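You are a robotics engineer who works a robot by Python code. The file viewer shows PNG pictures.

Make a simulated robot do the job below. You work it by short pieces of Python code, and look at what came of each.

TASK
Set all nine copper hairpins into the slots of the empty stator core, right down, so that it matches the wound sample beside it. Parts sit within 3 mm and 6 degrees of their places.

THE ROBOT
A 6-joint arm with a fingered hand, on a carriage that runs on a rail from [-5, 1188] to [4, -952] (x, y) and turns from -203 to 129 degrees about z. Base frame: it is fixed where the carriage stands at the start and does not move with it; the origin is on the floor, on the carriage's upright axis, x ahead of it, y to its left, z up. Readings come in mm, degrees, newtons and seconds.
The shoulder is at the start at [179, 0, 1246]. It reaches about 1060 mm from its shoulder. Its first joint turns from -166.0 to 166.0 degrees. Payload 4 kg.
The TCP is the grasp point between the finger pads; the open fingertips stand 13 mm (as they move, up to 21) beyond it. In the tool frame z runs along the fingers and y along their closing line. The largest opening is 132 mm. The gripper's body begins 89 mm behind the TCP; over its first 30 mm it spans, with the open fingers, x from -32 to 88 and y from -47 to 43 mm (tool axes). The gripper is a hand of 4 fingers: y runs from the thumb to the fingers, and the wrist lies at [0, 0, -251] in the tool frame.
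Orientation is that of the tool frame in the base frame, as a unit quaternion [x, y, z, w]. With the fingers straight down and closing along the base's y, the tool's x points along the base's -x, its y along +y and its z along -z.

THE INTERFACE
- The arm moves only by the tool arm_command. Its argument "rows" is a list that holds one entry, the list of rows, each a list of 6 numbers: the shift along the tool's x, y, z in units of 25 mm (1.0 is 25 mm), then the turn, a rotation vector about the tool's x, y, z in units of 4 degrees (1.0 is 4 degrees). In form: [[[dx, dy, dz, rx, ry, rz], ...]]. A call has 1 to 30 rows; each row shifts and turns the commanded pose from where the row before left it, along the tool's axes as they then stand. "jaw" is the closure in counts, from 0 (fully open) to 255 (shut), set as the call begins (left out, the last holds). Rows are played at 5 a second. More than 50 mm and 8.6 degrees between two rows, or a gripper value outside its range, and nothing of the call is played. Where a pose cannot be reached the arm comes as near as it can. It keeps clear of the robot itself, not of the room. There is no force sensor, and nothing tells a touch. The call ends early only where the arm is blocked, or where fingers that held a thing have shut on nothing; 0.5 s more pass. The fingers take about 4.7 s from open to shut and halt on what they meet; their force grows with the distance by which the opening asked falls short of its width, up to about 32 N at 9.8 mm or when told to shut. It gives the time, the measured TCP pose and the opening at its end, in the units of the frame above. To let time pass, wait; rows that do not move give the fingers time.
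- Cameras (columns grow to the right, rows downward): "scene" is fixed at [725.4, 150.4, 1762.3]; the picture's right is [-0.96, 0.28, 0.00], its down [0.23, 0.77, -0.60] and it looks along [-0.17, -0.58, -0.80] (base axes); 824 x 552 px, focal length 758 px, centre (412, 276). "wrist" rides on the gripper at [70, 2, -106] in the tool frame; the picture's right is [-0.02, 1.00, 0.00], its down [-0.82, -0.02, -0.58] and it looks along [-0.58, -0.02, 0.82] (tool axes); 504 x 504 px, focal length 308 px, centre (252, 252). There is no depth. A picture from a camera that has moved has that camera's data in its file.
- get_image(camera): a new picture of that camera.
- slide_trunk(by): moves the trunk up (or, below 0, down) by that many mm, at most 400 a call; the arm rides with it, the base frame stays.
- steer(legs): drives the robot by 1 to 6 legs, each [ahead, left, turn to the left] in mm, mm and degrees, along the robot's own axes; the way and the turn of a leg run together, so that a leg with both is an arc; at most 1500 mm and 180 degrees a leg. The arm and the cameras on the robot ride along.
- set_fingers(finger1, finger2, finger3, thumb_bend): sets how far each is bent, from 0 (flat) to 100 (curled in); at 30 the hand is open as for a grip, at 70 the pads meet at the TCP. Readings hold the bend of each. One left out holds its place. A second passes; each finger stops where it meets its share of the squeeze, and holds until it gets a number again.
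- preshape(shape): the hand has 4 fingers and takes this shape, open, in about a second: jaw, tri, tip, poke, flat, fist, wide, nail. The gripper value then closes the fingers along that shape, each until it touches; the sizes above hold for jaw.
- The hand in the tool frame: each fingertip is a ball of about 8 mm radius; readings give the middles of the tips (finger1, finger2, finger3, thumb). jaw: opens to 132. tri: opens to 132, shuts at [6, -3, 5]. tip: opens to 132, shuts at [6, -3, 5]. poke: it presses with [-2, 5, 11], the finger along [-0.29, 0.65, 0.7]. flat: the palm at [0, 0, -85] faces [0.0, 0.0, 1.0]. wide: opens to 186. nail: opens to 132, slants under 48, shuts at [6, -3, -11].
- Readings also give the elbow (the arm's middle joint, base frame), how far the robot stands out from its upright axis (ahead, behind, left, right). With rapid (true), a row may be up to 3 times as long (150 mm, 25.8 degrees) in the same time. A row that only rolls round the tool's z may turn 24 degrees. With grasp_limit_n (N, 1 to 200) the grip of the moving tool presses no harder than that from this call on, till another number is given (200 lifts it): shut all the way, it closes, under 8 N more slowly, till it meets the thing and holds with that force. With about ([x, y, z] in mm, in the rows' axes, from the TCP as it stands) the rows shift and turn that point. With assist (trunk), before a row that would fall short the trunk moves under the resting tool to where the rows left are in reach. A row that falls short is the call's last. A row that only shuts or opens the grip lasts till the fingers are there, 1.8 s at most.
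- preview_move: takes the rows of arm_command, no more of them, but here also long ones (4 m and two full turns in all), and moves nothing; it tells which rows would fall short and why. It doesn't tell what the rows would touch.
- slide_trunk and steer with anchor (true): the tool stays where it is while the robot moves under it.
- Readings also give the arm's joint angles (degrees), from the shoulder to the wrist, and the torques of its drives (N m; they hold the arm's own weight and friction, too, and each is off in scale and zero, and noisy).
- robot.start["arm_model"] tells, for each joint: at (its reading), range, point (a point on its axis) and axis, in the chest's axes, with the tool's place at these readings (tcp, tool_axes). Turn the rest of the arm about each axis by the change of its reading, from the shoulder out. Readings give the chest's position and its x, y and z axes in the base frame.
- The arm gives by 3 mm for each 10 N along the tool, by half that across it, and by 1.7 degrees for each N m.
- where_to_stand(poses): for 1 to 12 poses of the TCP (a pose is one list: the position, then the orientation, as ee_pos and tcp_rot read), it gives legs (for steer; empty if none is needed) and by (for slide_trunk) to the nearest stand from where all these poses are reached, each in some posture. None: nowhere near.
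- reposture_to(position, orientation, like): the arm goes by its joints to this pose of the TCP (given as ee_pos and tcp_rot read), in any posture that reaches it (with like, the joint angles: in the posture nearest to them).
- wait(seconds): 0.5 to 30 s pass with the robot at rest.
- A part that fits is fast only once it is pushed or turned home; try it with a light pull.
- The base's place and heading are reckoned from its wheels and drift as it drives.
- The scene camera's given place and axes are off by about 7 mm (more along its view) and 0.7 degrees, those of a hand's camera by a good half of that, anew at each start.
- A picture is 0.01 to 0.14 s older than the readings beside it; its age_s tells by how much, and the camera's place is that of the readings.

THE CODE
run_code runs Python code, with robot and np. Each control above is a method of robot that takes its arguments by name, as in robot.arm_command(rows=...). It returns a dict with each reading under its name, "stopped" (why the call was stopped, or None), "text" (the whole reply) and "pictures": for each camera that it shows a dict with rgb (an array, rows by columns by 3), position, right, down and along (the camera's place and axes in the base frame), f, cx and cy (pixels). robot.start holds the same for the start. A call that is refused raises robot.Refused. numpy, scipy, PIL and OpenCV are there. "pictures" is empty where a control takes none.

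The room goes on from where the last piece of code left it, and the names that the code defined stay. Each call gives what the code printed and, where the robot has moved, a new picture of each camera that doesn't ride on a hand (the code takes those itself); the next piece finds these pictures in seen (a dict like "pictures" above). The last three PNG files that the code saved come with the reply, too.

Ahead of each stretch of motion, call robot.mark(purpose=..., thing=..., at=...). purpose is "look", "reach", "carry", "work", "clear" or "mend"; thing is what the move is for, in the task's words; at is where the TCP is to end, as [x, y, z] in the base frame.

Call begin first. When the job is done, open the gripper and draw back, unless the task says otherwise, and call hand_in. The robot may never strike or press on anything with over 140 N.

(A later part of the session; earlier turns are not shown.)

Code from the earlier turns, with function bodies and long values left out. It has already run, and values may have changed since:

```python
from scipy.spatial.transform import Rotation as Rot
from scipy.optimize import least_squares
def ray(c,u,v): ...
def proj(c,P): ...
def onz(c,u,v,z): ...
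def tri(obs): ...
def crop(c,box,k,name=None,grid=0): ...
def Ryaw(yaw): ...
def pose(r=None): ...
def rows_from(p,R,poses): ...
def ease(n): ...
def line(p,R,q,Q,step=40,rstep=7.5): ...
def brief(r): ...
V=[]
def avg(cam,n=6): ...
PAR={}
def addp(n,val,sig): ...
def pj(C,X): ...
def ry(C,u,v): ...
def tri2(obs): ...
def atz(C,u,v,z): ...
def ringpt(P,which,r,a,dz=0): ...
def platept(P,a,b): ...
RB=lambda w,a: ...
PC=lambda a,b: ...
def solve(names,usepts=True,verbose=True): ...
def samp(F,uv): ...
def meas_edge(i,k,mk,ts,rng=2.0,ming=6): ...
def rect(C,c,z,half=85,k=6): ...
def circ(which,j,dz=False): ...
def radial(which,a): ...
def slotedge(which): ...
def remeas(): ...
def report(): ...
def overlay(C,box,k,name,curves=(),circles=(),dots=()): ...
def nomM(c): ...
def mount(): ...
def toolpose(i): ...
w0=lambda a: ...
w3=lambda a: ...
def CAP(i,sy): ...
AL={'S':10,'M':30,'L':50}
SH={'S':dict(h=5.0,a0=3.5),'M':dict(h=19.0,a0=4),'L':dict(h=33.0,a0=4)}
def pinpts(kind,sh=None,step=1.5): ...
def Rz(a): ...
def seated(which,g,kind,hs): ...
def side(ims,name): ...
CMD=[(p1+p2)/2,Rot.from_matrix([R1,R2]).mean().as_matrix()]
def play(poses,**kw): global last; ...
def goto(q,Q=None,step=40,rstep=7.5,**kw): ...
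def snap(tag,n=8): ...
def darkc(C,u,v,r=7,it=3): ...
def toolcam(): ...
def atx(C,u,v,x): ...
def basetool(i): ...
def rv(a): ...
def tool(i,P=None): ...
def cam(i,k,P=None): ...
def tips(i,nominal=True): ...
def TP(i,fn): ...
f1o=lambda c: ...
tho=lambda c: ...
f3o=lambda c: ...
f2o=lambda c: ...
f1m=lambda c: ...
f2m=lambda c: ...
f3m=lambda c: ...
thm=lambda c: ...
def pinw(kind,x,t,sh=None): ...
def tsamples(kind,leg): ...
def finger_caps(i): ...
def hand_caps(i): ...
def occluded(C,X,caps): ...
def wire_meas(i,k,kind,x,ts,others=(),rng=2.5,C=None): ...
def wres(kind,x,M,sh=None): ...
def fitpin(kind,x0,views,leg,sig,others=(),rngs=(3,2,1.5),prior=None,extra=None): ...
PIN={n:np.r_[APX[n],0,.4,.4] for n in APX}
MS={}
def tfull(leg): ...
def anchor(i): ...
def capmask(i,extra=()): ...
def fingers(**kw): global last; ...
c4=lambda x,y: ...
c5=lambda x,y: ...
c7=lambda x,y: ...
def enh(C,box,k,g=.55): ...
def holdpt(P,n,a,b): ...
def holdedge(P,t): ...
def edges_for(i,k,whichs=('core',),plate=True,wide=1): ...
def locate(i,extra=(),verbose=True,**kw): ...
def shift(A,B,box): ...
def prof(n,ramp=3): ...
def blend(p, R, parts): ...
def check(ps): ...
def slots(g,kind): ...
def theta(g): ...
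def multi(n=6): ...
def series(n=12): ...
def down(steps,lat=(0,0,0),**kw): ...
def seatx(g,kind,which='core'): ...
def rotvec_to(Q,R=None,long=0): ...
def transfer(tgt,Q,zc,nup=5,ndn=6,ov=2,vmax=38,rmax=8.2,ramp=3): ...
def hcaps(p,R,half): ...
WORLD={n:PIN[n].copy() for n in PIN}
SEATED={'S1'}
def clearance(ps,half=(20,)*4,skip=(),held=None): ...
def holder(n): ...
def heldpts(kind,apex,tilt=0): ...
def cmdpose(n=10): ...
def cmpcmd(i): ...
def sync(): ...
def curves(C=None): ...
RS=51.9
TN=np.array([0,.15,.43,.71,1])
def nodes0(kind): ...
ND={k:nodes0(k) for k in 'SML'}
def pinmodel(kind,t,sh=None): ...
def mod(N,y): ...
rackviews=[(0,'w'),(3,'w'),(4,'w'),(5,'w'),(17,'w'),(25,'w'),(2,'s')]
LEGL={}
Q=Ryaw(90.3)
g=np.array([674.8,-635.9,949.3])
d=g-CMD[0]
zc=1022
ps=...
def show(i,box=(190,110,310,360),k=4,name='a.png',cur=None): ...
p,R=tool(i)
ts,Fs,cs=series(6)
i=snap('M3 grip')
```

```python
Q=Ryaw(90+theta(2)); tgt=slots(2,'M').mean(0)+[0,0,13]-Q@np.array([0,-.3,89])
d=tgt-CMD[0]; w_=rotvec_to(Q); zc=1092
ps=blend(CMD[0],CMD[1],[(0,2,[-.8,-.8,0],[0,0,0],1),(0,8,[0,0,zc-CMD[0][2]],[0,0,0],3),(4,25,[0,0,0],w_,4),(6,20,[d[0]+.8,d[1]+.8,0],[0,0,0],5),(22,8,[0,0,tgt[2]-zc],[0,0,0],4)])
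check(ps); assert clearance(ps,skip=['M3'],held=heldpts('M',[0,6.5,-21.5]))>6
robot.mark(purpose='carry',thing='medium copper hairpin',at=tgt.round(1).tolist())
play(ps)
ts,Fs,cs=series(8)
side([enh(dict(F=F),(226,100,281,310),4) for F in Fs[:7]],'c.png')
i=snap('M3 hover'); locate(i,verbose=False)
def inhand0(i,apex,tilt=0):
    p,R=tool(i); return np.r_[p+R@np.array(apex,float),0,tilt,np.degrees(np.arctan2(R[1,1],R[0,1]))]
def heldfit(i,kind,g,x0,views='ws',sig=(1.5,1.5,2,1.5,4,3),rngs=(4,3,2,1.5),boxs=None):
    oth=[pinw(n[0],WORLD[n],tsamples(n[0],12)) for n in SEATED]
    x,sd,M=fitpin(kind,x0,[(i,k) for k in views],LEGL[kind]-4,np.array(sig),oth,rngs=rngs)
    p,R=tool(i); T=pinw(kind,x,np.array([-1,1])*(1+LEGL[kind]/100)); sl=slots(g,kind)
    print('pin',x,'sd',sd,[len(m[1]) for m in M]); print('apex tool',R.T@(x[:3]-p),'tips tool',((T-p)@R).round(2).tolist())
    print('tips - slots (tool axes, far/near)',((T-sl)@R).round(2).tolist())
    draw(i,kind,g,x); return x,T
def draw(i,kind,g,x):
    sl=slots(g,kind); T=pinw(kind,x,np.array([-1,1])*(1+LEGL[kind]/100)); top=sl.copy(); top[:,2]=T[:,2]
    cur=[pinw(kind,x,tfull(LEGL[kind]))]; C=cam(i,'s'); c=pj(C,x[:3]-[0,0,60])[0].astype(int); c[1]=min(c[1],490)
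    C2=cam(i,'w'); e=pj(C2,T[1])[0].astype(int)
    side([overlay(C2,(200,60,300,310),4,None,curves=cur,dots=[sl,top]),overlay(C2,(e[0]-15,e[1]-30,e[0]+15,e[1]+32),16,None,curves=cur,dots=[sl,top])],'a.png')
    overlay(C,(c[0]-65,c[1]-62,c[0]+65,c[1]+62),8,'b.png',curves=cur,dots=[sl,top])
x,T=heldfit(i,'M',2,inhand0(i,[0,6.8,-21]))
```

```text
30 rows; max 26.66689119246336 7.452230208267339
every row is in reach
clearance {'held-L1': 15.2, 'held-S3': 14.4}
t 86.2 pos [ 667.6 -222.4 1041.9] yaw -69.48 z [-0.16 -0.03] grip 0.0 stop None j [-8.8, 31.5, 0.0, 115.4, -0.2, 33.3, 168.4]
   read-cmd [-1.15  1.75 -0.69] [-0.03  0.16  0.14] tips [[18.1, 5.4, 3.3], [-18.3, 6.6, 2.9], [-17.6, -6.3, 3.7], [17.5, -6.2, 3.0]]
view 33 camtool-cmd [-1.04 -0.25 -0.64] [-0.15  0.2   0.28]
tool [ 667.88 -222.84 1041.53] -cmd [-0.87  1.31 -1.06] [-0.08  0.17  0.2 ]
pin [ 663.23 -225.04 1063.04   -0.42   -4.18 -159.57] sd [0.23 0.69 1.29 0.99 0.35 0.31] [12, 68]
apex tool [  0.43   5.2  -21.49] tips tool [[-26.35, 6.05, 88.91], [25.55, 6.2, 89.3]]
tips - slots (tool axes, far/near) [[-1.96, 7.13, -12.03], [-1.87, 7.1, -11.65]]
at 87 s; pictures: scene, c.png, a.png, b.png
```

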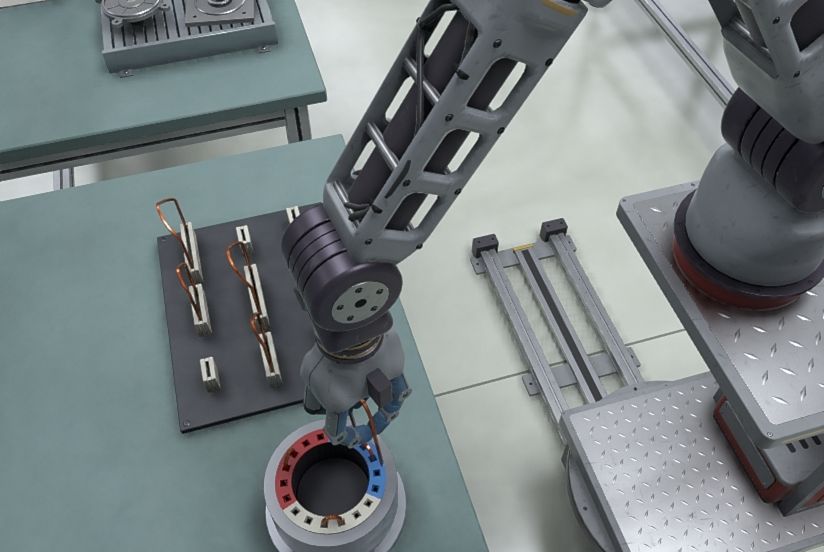

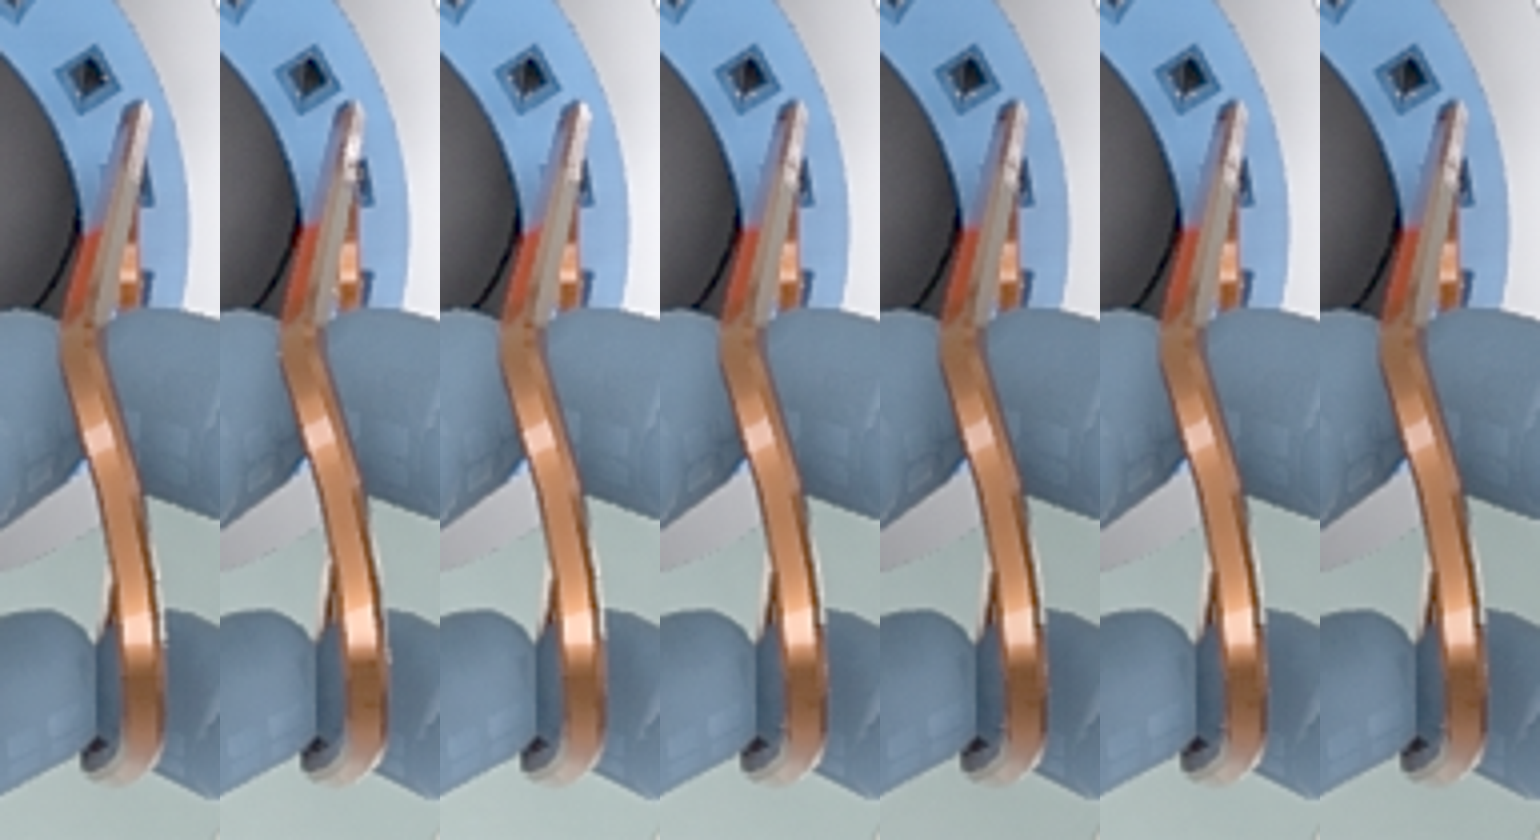

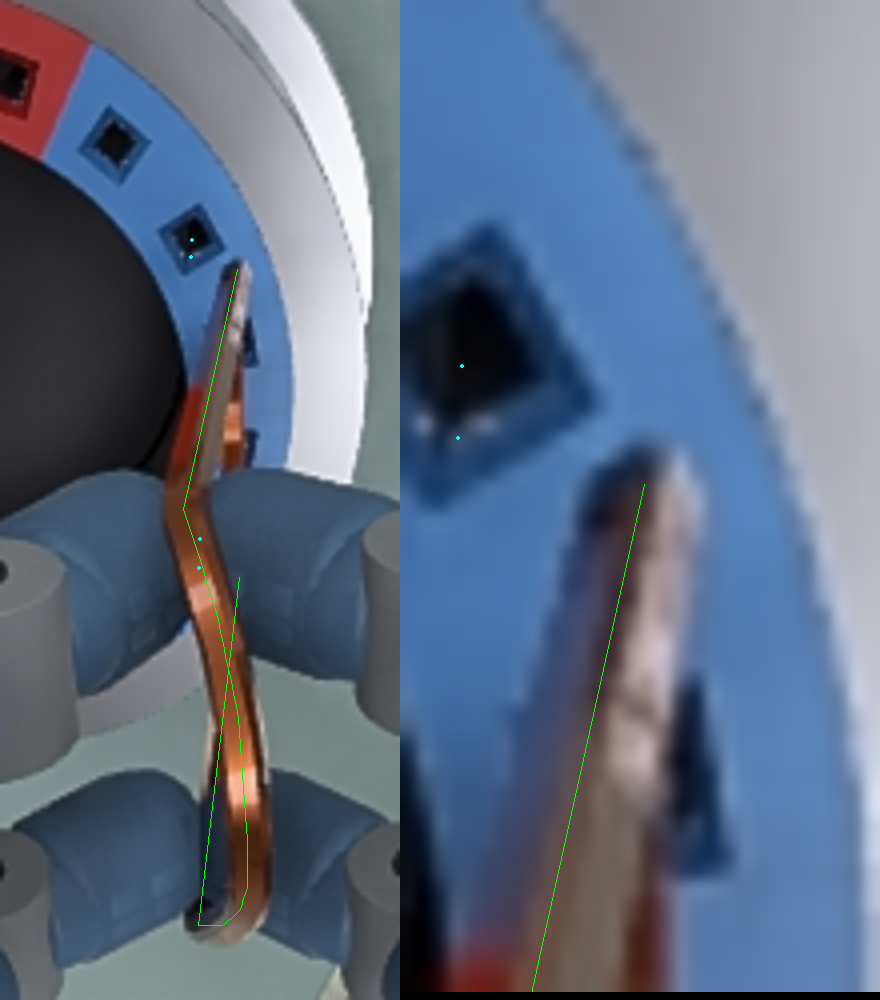

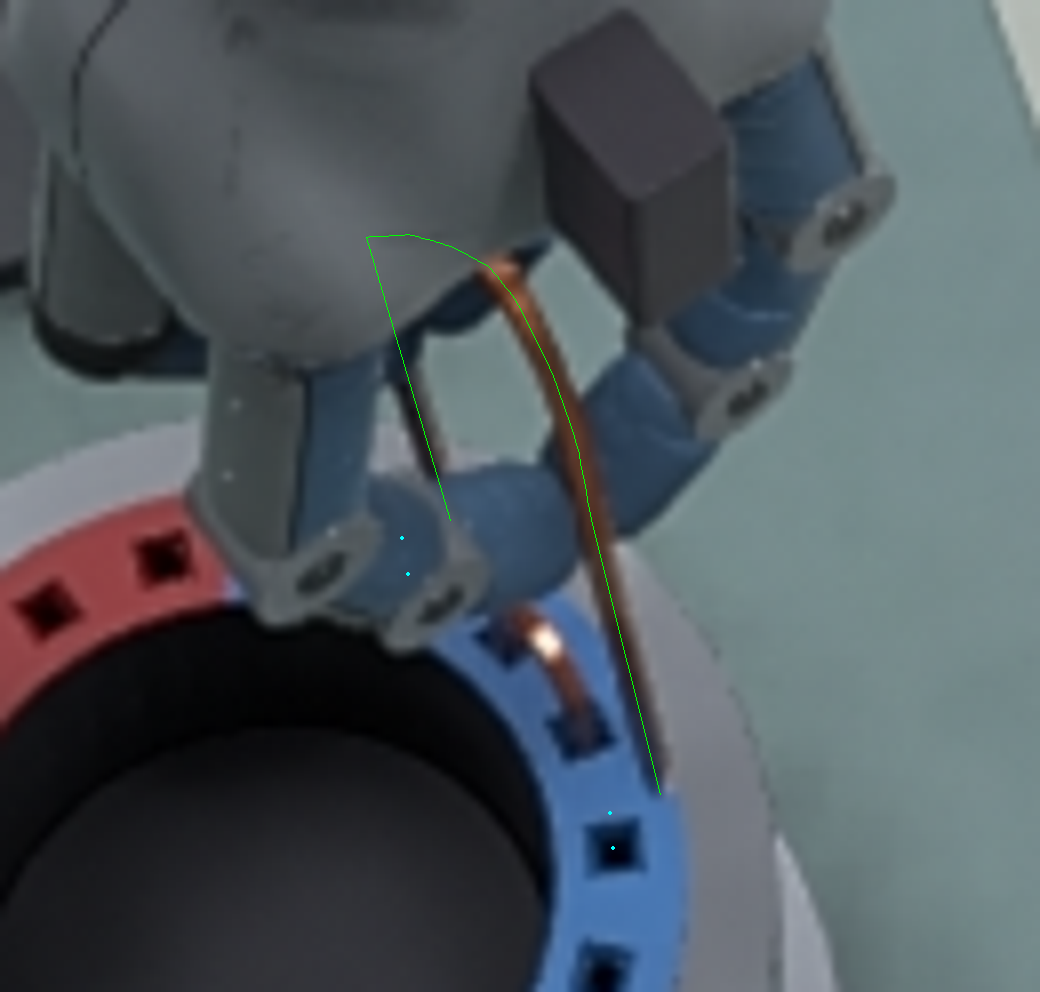

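```python
R=CMD[1]; w_=R[:,0]*4.2
print(R.T@(rv(w_)@R@[0,6.1,89]))
dd=R@[1.9,-.5,0]+[0,0,-6.5]
robot.mark(purpose='carry',thing='medium copper hairpin',at=(CMD[0]+dd).round(1).tolist())
play(blend(CMD[0],CMD[1],[(0,6,dd,w_,3)]))
ts,Fs,cs=series(8)
side([enh(dict(F=F),(226,100,281,310),4) for F in Fs[:7]],'c.png')
i=snap('M3 hover2'); locate(i,verbose=False)
x,T=heldfit(i,'M',2,inhand0(i,[0.4,5.2,-21.5],0))
```

```text
[ 0.   -0.43 89.21]
t 88.1 pos [ 669.3 -225.1 1036. ] yaw -69.45 z [4.   1.55] grip 0.0 stop None j [-8.1, 30.7, 0.0, 118.8, 2.0, 26.3, 165.7]
   read-cmd [-0.58  0.66 -0.09] [ 0.08 -0.07  0.17] tips [[18.1, 5.4, 3.3], [-18.3, 6.6, 2.9], [-17.6, -6.3, 3.7], [17.5, -6.2, 3.0]]
view 34 camtool-cmd [-1.61  0.51 -0.25] [-0.05  0.09  0.23]
tool [ 669.06 -224.23 1034.68] -cmd [-0.82  1.53 -1.41] [0.03 0.01 0.2 ]
pin [ 662.65 -225.96 1055.19   -0.87    0.2  -160.2 ] sd [0.14 0.61 1.06 0.76 0.28 0.31] [37, 50]
apex tool [ -0.64   5.09 -20.94] tips tool [[-28.09, 5.65, 89.29], [23.79, 6.4, 89.99]]
tips - slots (tool axes, far/near) [[-2.07, -1.12, -4.57], [-1.98, -0.54, -3.82]]
at 88 s; pictures: scene, c.png, a.png, b.png
```

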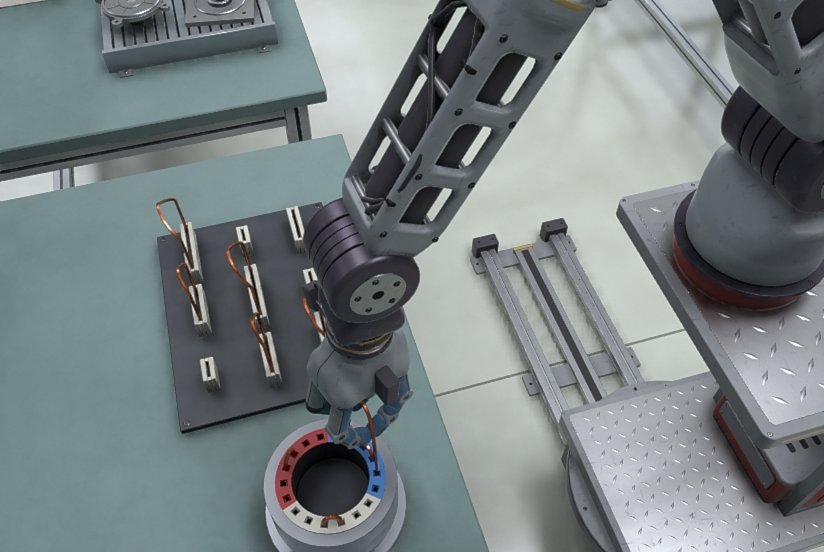

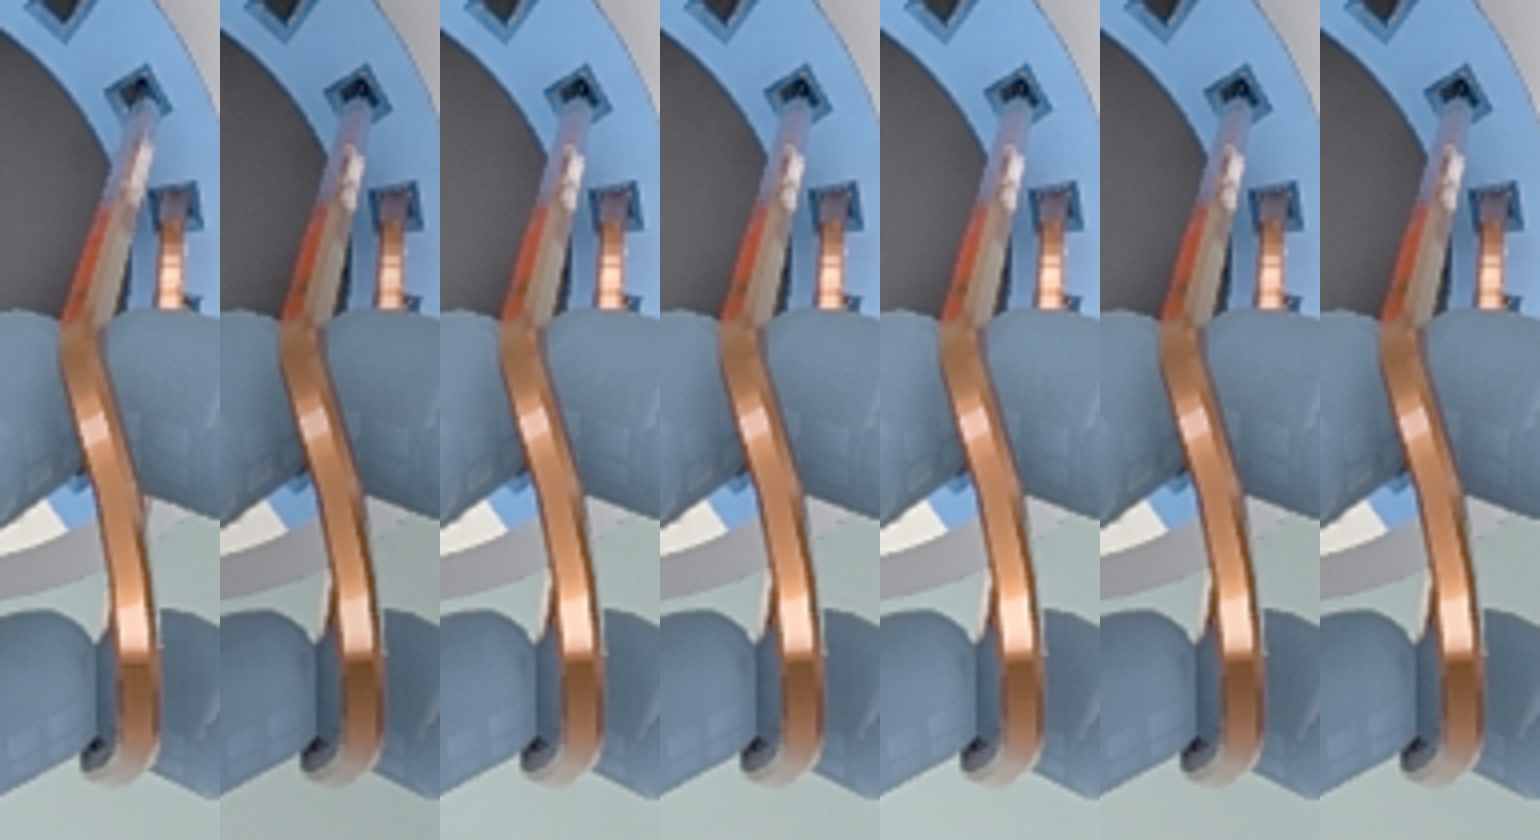

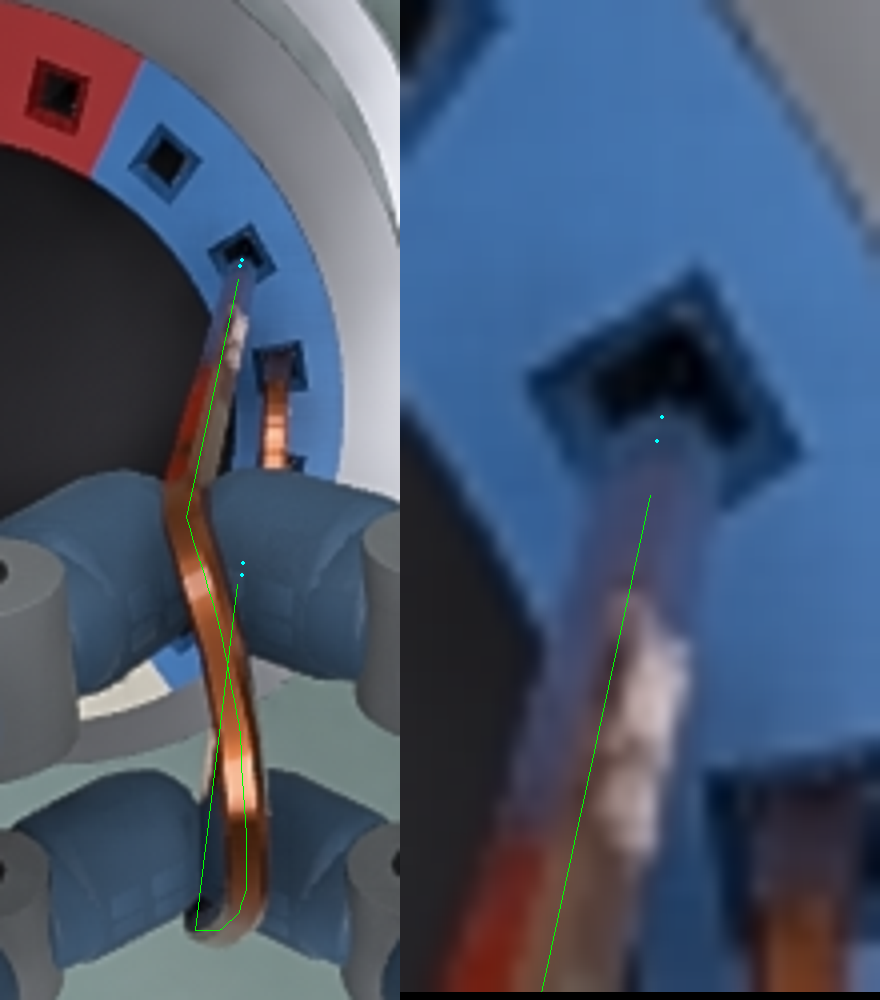

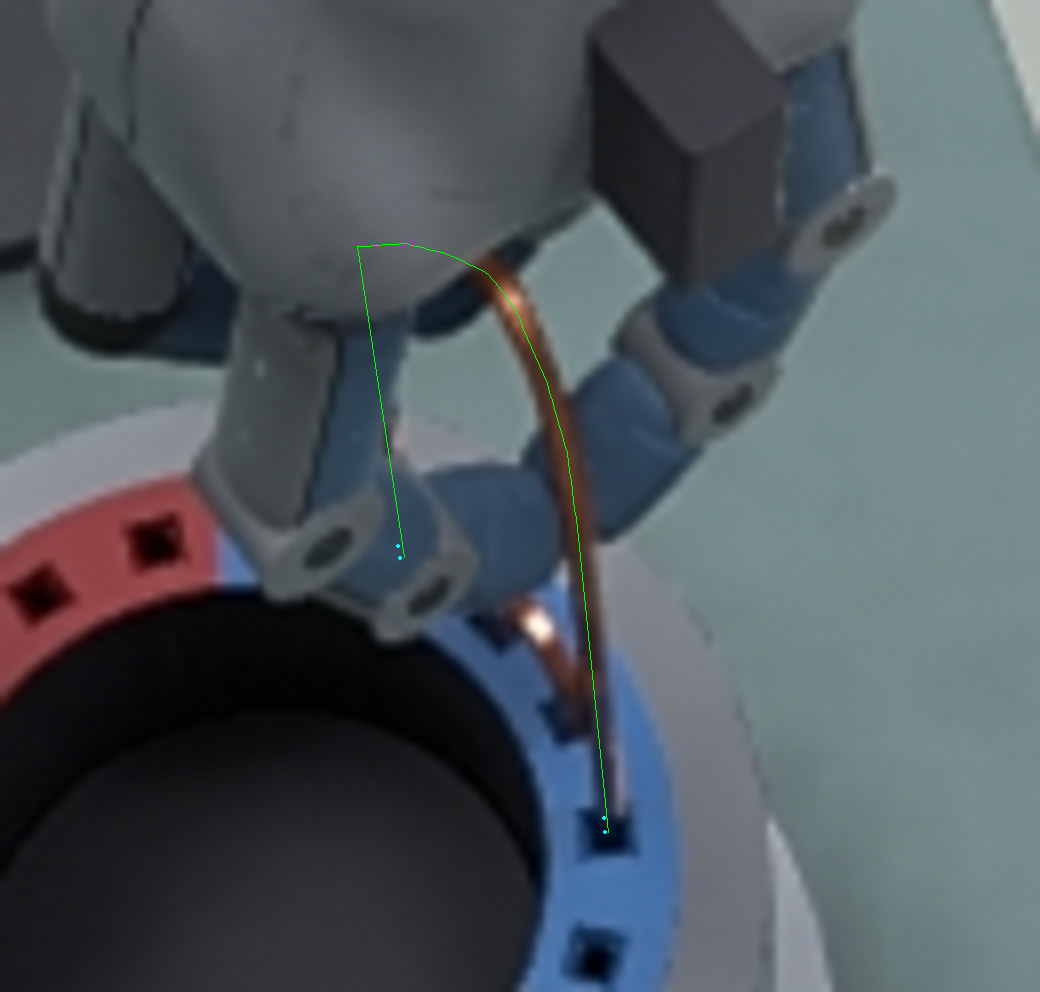

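```python
robot.mark(purpose='carry',thing='medium copper hairpin',at=(CMD[0]-[0,0,20]).round(1).tolist())
down([1.5,2.5,3,4,5,4],lat=Ryaw(90+theta(2))@[.5,.4,0])
i=snap('M3 in'); locate(i,verbose=False)
side([enh(V[j]['w'],(215,100,290,310),4) for j in (34,35)]+[crop(V[i]['s'],(325,395,400,485),9)],'a.png')
```

```text
t 89.9 pos [ 668.8 -226.3 1015. ] yaw -69.45 z [4.   1.55] grip 0.0 stop None j [-7.9, 33.0, 0.0, 119.2, 2.4, 23.7, 165.0]
   read-cmd [-0.88  0.06 -1.09] [ 0.08 -0.07  0.17] tips [[18.1, 5.4, 3.3], [-18.3, 6.6, 2.9], [-17.6, -6.3, 3.7], [17.5, -6.2, 3.0]]
view 35 camtool-cmd [-0.71 -1.09 -0.37] [0.02 0.08 0.34]
tool [ 668.44 -226.36 1014.83] -cmd [-1.24  0.   -1.25] [0.09 0.   0.22]
at 90 s; pictures: scene, a.png
```

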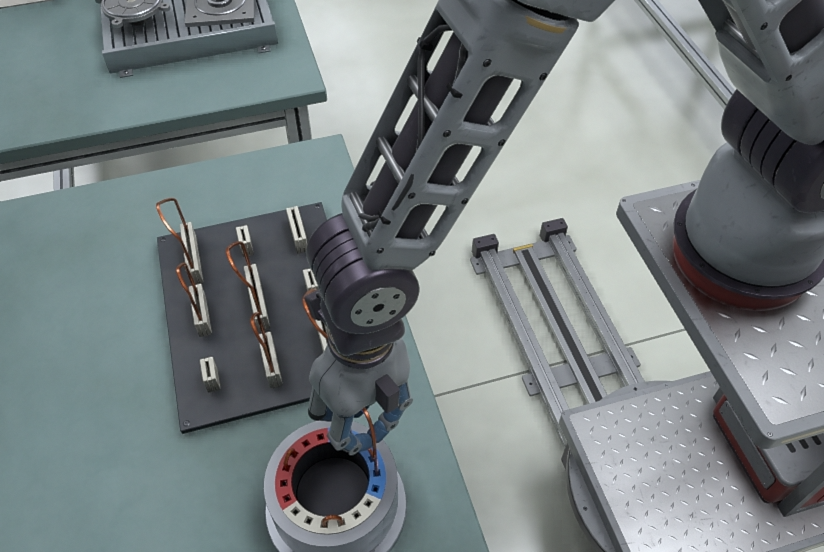

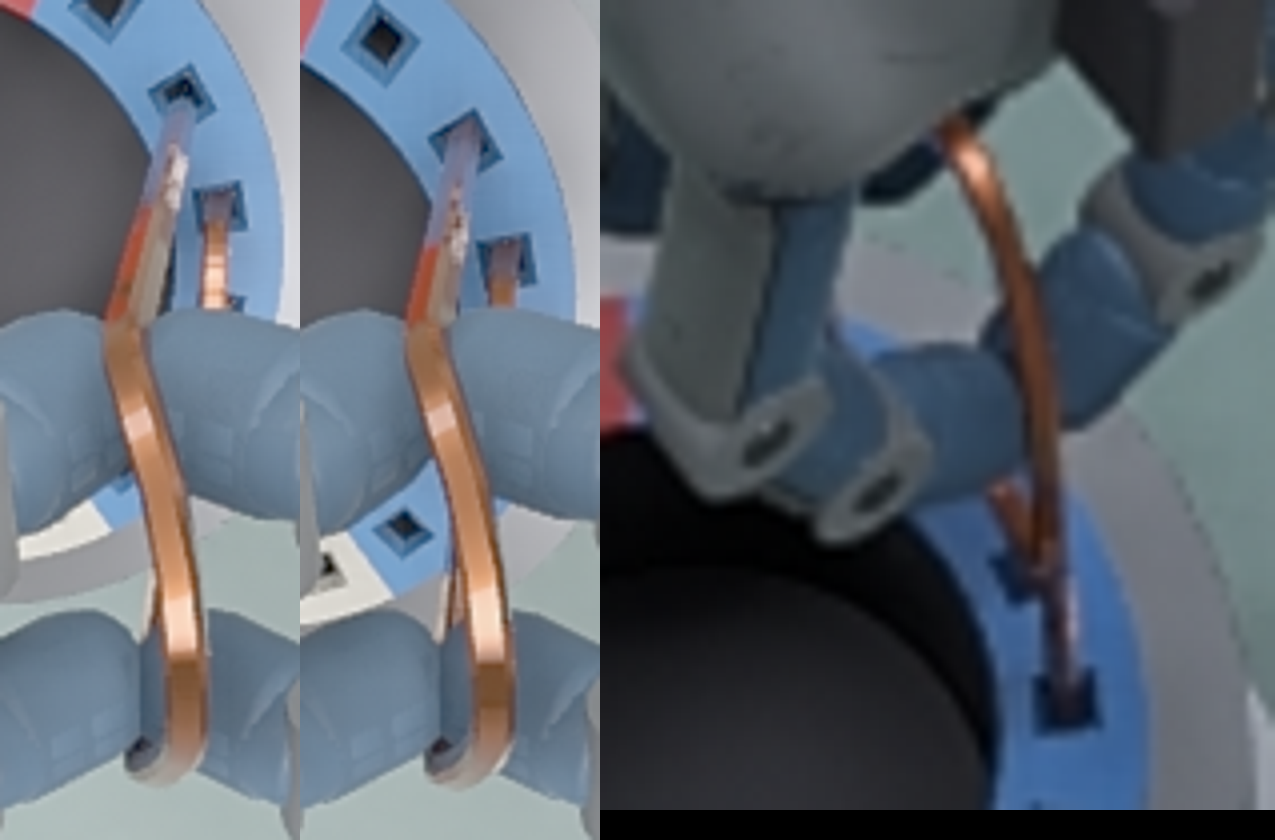

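```python
tgt=seatx(2,'M')[:3]-CMD[1]@[.3,5.4,-21.5]; tgt[2]=964.5; tgt[:2]+=[.5,0]
print(tgt,CMD[0])
ps=line(CMD[0],CMD[1],tgt,CMD[1],step=11); check(ps); clearance(ps,half=(6,)*4,skip=['M3'])
robot.mark(purpose='carry',thing='medium copper hairpin',at=tgt.round(1).tolist())
play(ps)
Fb=robot.get_image(camera='wrist')['pictures']['wrist']['rgb'].astype(np.float32)
robot.mark(purpose='clear',thing='medium copper hairpin',at=tgt.round(1).tolist())
play([(CMD[0].copy(),CMD[1])],jaw=208)
i=snap('M3 rel'); locate(i,verbose=False)
WORLD['M3']=seatx(2,'M'); SEATED.add('M3')
side([enh(dict(F=Fb),(215,130,290,320),5),overlay(cam(i,'w'),(170,130,340,320),5,None,curves=curves(cam(i,'w')))],'a.png')
overlay(cam(i,'s'),(260,400,410,552),6,'b.png',curves=curves(cam(i,'s')))
```

```text
[ 669.35 -223.79  964.5 ] [ 669.68 -226.36 1016.09]
7 rows; max 9.39126820805008 0.0
every row is in reach
clearance {'S3': 0.7}
t 91.8 pos [ 668.1 -222.6  961.4] yaw -69.38 z [3.9  1.61] grip 0.0 stop None j [-8.4, 39.4, 0.0, 119.0, 3.0, 17.5, 164.9]
   read-cmd [-1.25  1.19 -3.1 ] [0.14 0.03 0.24] tips [[18.1, 5.9, 4.0], [-18.3, 6.6, 2.9], [-17.6, -6.3, 3.7], [17.5, -6.2, 3.0]]
t 92.7 pos [ 668.1 -222.4  961.6] yaw -69.45 z [4.   1.55] grip 24.6 stop None j [-8.4, 39.3, 0.0, 119.0, 3.0, 17.5, 164.9]
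   read-cmd [-1.25  1.39 -2.9 ] [ 0.08 -0.07  0.17] tips [[17.8, 20.0, 5.5], [-17.9, 20.0, 4.8], [-17.3, -20.2, 6.6], [18.2, -19.8, 5.3]]
view 36 camtool-cmd [-0.89  0.92 -1.13] [0.05 0.16 0.22]
tool [ 668.36 -222.14  962.6 ] -cmd [-1.    1.66 -1.9 ] [ 0.07 -0.01  0.2 ]
at 93 s; pictures: scene, a.png, b.png
```

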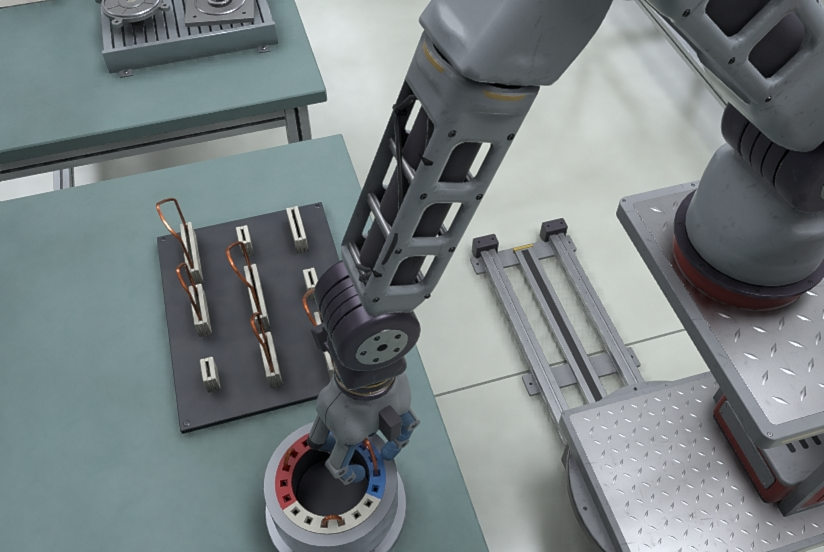

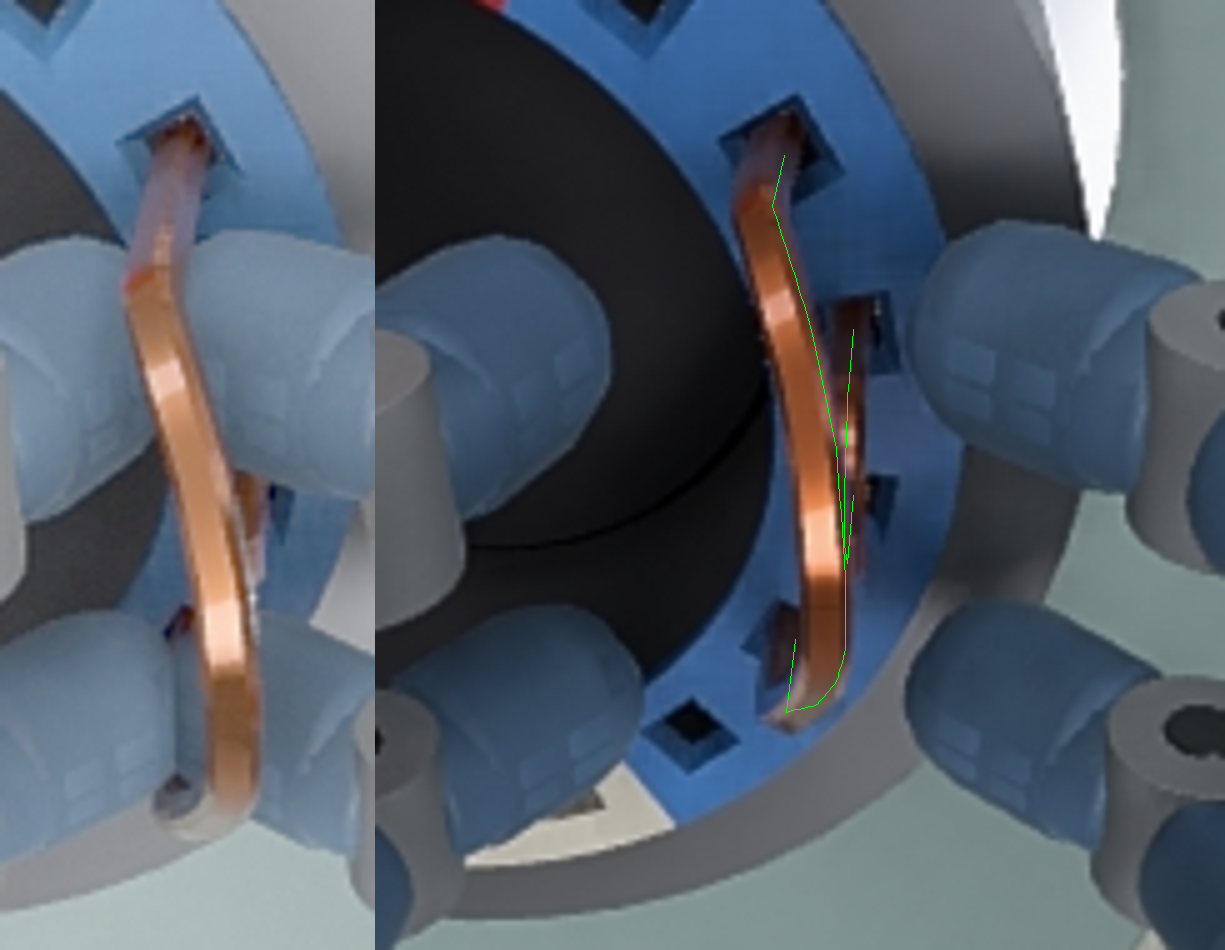

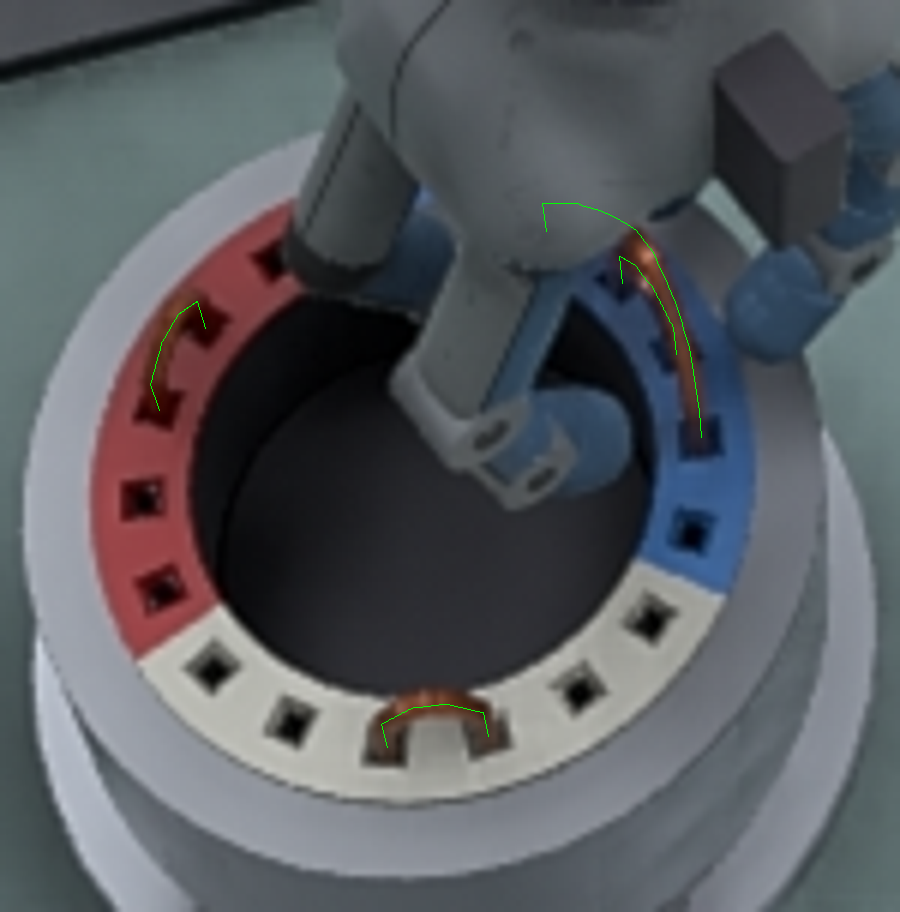

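```python
sync()
Q=Ryaw(90.3); g=np.array([834.0,-527.9,948.3])
d=g-CMD[0]; zc=1022
def yawof(R): return np.degrees(np.arctan2(R[1,0],R[0,0]))
def twoturn(ps_parts,Q,a,n,rp):
    # yaw about the vertical and the lean about the tool's own axes, both over rows a..a+n
    ps=blend(CMD[0],CMD[1],ps_parts); R=CMD[1]; y0=yawof(R); y1=yawof(Q); dy=(y1-y0+180)%360-180
    l0=Rot.from_matrix(Ryaw(y0).T@R).as_rotvec(degrees=True); l1=Rot.from_matrix(Ryaw(y1).T@Q).as_rotvec(degrees=True); out=[]
    for k,(q,_) in enumerate(ps):
        u=0 if k<a else (1 if k>=a+n else prof(n,rp)[k-a]); out.append((q,Ryaw(y0+u*dy)@rv(l0+(l1-l0)*u)))
    return out
Z=[0,0,0]
ps=twoturn([(0,5,[0,0,zc-CMD[0][2]],Z,2),(3,20,[d[0],d[1],0],Z,4),(21,7,[0,0,g[2]-zc],Z,3)],Q,2,22,2.5)
check(ps); assert clearance(ps,half=(20,)*4)>3.5
robot.mark(purpose='reach',thing='medium copper hairpin',at=g.round(1).tolist())
play(ps)
i=snap('M2 at'); locate(i,verbose=False)
show(i)
p,R=tool(i); print('apex in tool',R.T@(PIN['M2'][:3]-p))
overlay(cam(i,'s'),(260,400,410,552),6,'b.png',curves=curves(cam(i,'s')))
```

```text
sync [-0.91  0.5  -0.47] [-0.01  0.05  0.09]
28 rows; max 21.063142758861584 8.07526135808187
every row is in reach
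clearance {'M3': 3.9, 'L2': -0.9, 'S3': 6.5, 'M2': 5.1}
Traceback (most recent call last):
  File "code55", line 15, in <module>
    check(ps); assert clearance(ps,half=(20,)*4)>3.5
                      ^^^^^^^^^^^^^^^^^^^^^^^^^^^^^^
AssertionError
at 93 s; pictures: scene
```

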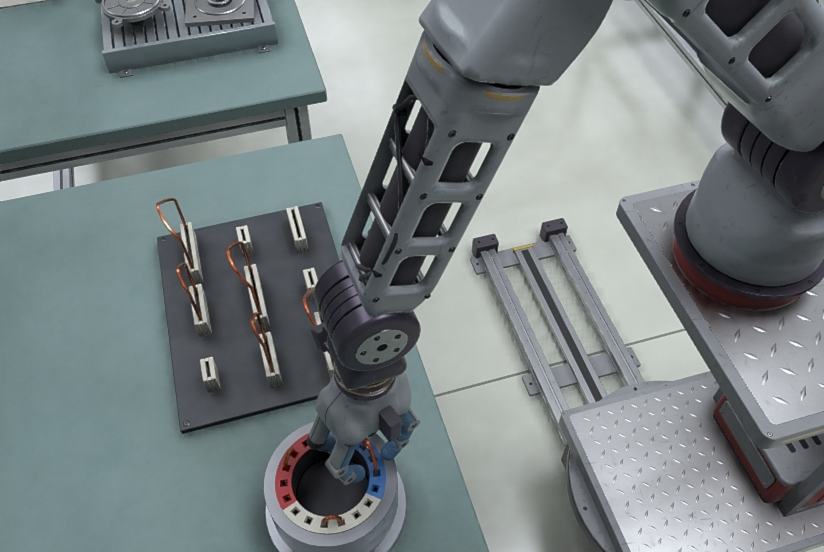

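```python
TC=toolcam()
print('f1 mid (half 19.5)',atx(TC,847/2,487/2,28),atx(TC,847/2,487/2,27.5),'closed f1',atx(TC,780/2,482/2,28),'f2',atx(TC,731/2,664/2,-8),'f3',atx(TC,264/2,672/2,-8))
def fjoints(a,th):
    return [(a,5),((a+9.5,-14.6) if th else (a+17.5-.1*a,-11.3)),((36+.5*a,-45) if th else (37+.5*a,-42)),(40,-85)]
def hcaps(p,R,half,rr=(9,10,11)):
    out=[]
    for x0,sg,a in zip([18,-18,-18,18],[1,1,-1,-1],half):
        J=[p+R@np.array([x0,sg*j[0],j[1]]) for j in fjoints(a,x0>0 and sg<0)]; out+=[(J[0],J[1],rr[0]),(J[1],J[2],rr[1]),(J[2],J[3],rr[2])]
    return out
cp=hcaps(*tool(31),(19,)*4)
overlay(cam(31,'s'),(235,130,345,240),9,'a.png',circles=[(a+(b-a)*u,r) for a,b,r in cp for u in (0,1)])
print(clearance(ps,half=(20,)*4),clearance(ps,half=(19,)*4))
```

```text
f1 mid (half 19.5) [ 28.    46.2  -42.91] [ 27.5   46.67 -42.19] closed f1 [ 28.    38.21 -41.49] f2 [ -8.    38.73 -41.22] f3 [ -8.   -38.36 -41.62]
clearance {'M3': 4.0, 'L2': 6.9, 'S3': 6.7, 'M2': 5.0}
clearance {'M3': 3.1, 'L2': 7.3, 'S3': 6.0, 'M2': 4.1}
4.017680441253532 3.1044869217689204
at 93 s; pictures: a.png
```

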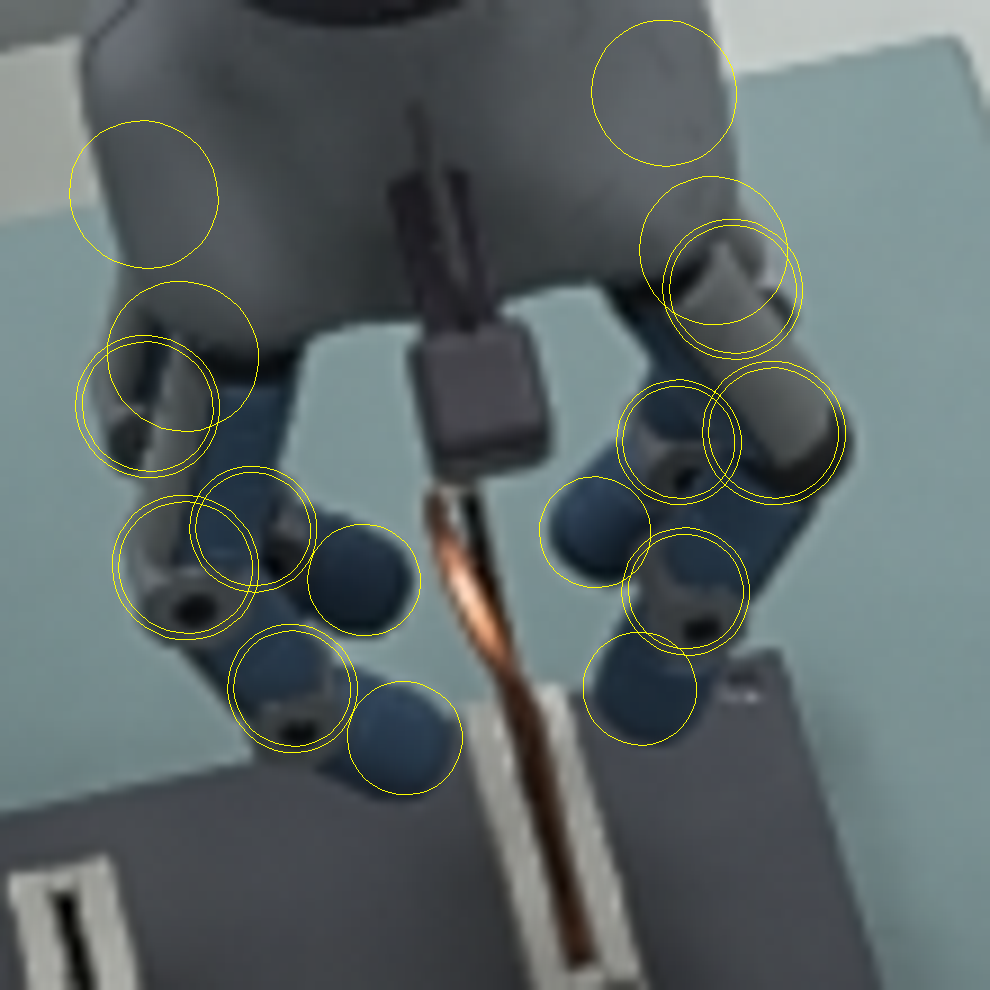

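```python
def finger_caps(i,rr=(9.5,11,13.5)):
    return hcaps(*tool(i),[abs(t[1]) for t in V[i]['r']['fingertips']],rr)
robot.mark(purpose='reach',thing='medium copper hairpin',at=g.round(1).tolist())
play(ps)
i=snap('M2 at'); locate(i,verbose=False)
show(i)
p,R=tool(i); print('apex in tool',R.T@(PIN['M2'][:3]-p))
overlay(cam(i,'s'),(260,400,410,552),6,'b.png',curves=curves(cam(i,'s')))
```

```text
t 98.6 pos [ 834.  -527.6  948.6] yaw 90.16 z [-0.08 -0.08] grip 24.7 stop None j [19.2, 60.1, 0.0, 72.0, -0.1, 48.0, -19.5]
   read-cmd [0.  0.3 0.3] [-0.08  0.08 -0.14] tips [[17.8, 20.0, 5.5], [-17.9, 20.0, 4.8], [-17.3, -20.2, 6.6], [18.2, -19.8, 5.3]]
view 37 camtool-cmd [ 0.03  0.23 -0.47] [-0.08 -0.05 -0.12]
tool [ 833.76 -526.52  949.03] -cmd [-0.24  1.38  0.73] [-0.03  0.01 -0.06]
apex in tool [ -1.28   6.64 -20.9 ]
at 99 s; pictures: scene, a.png, b.png
```

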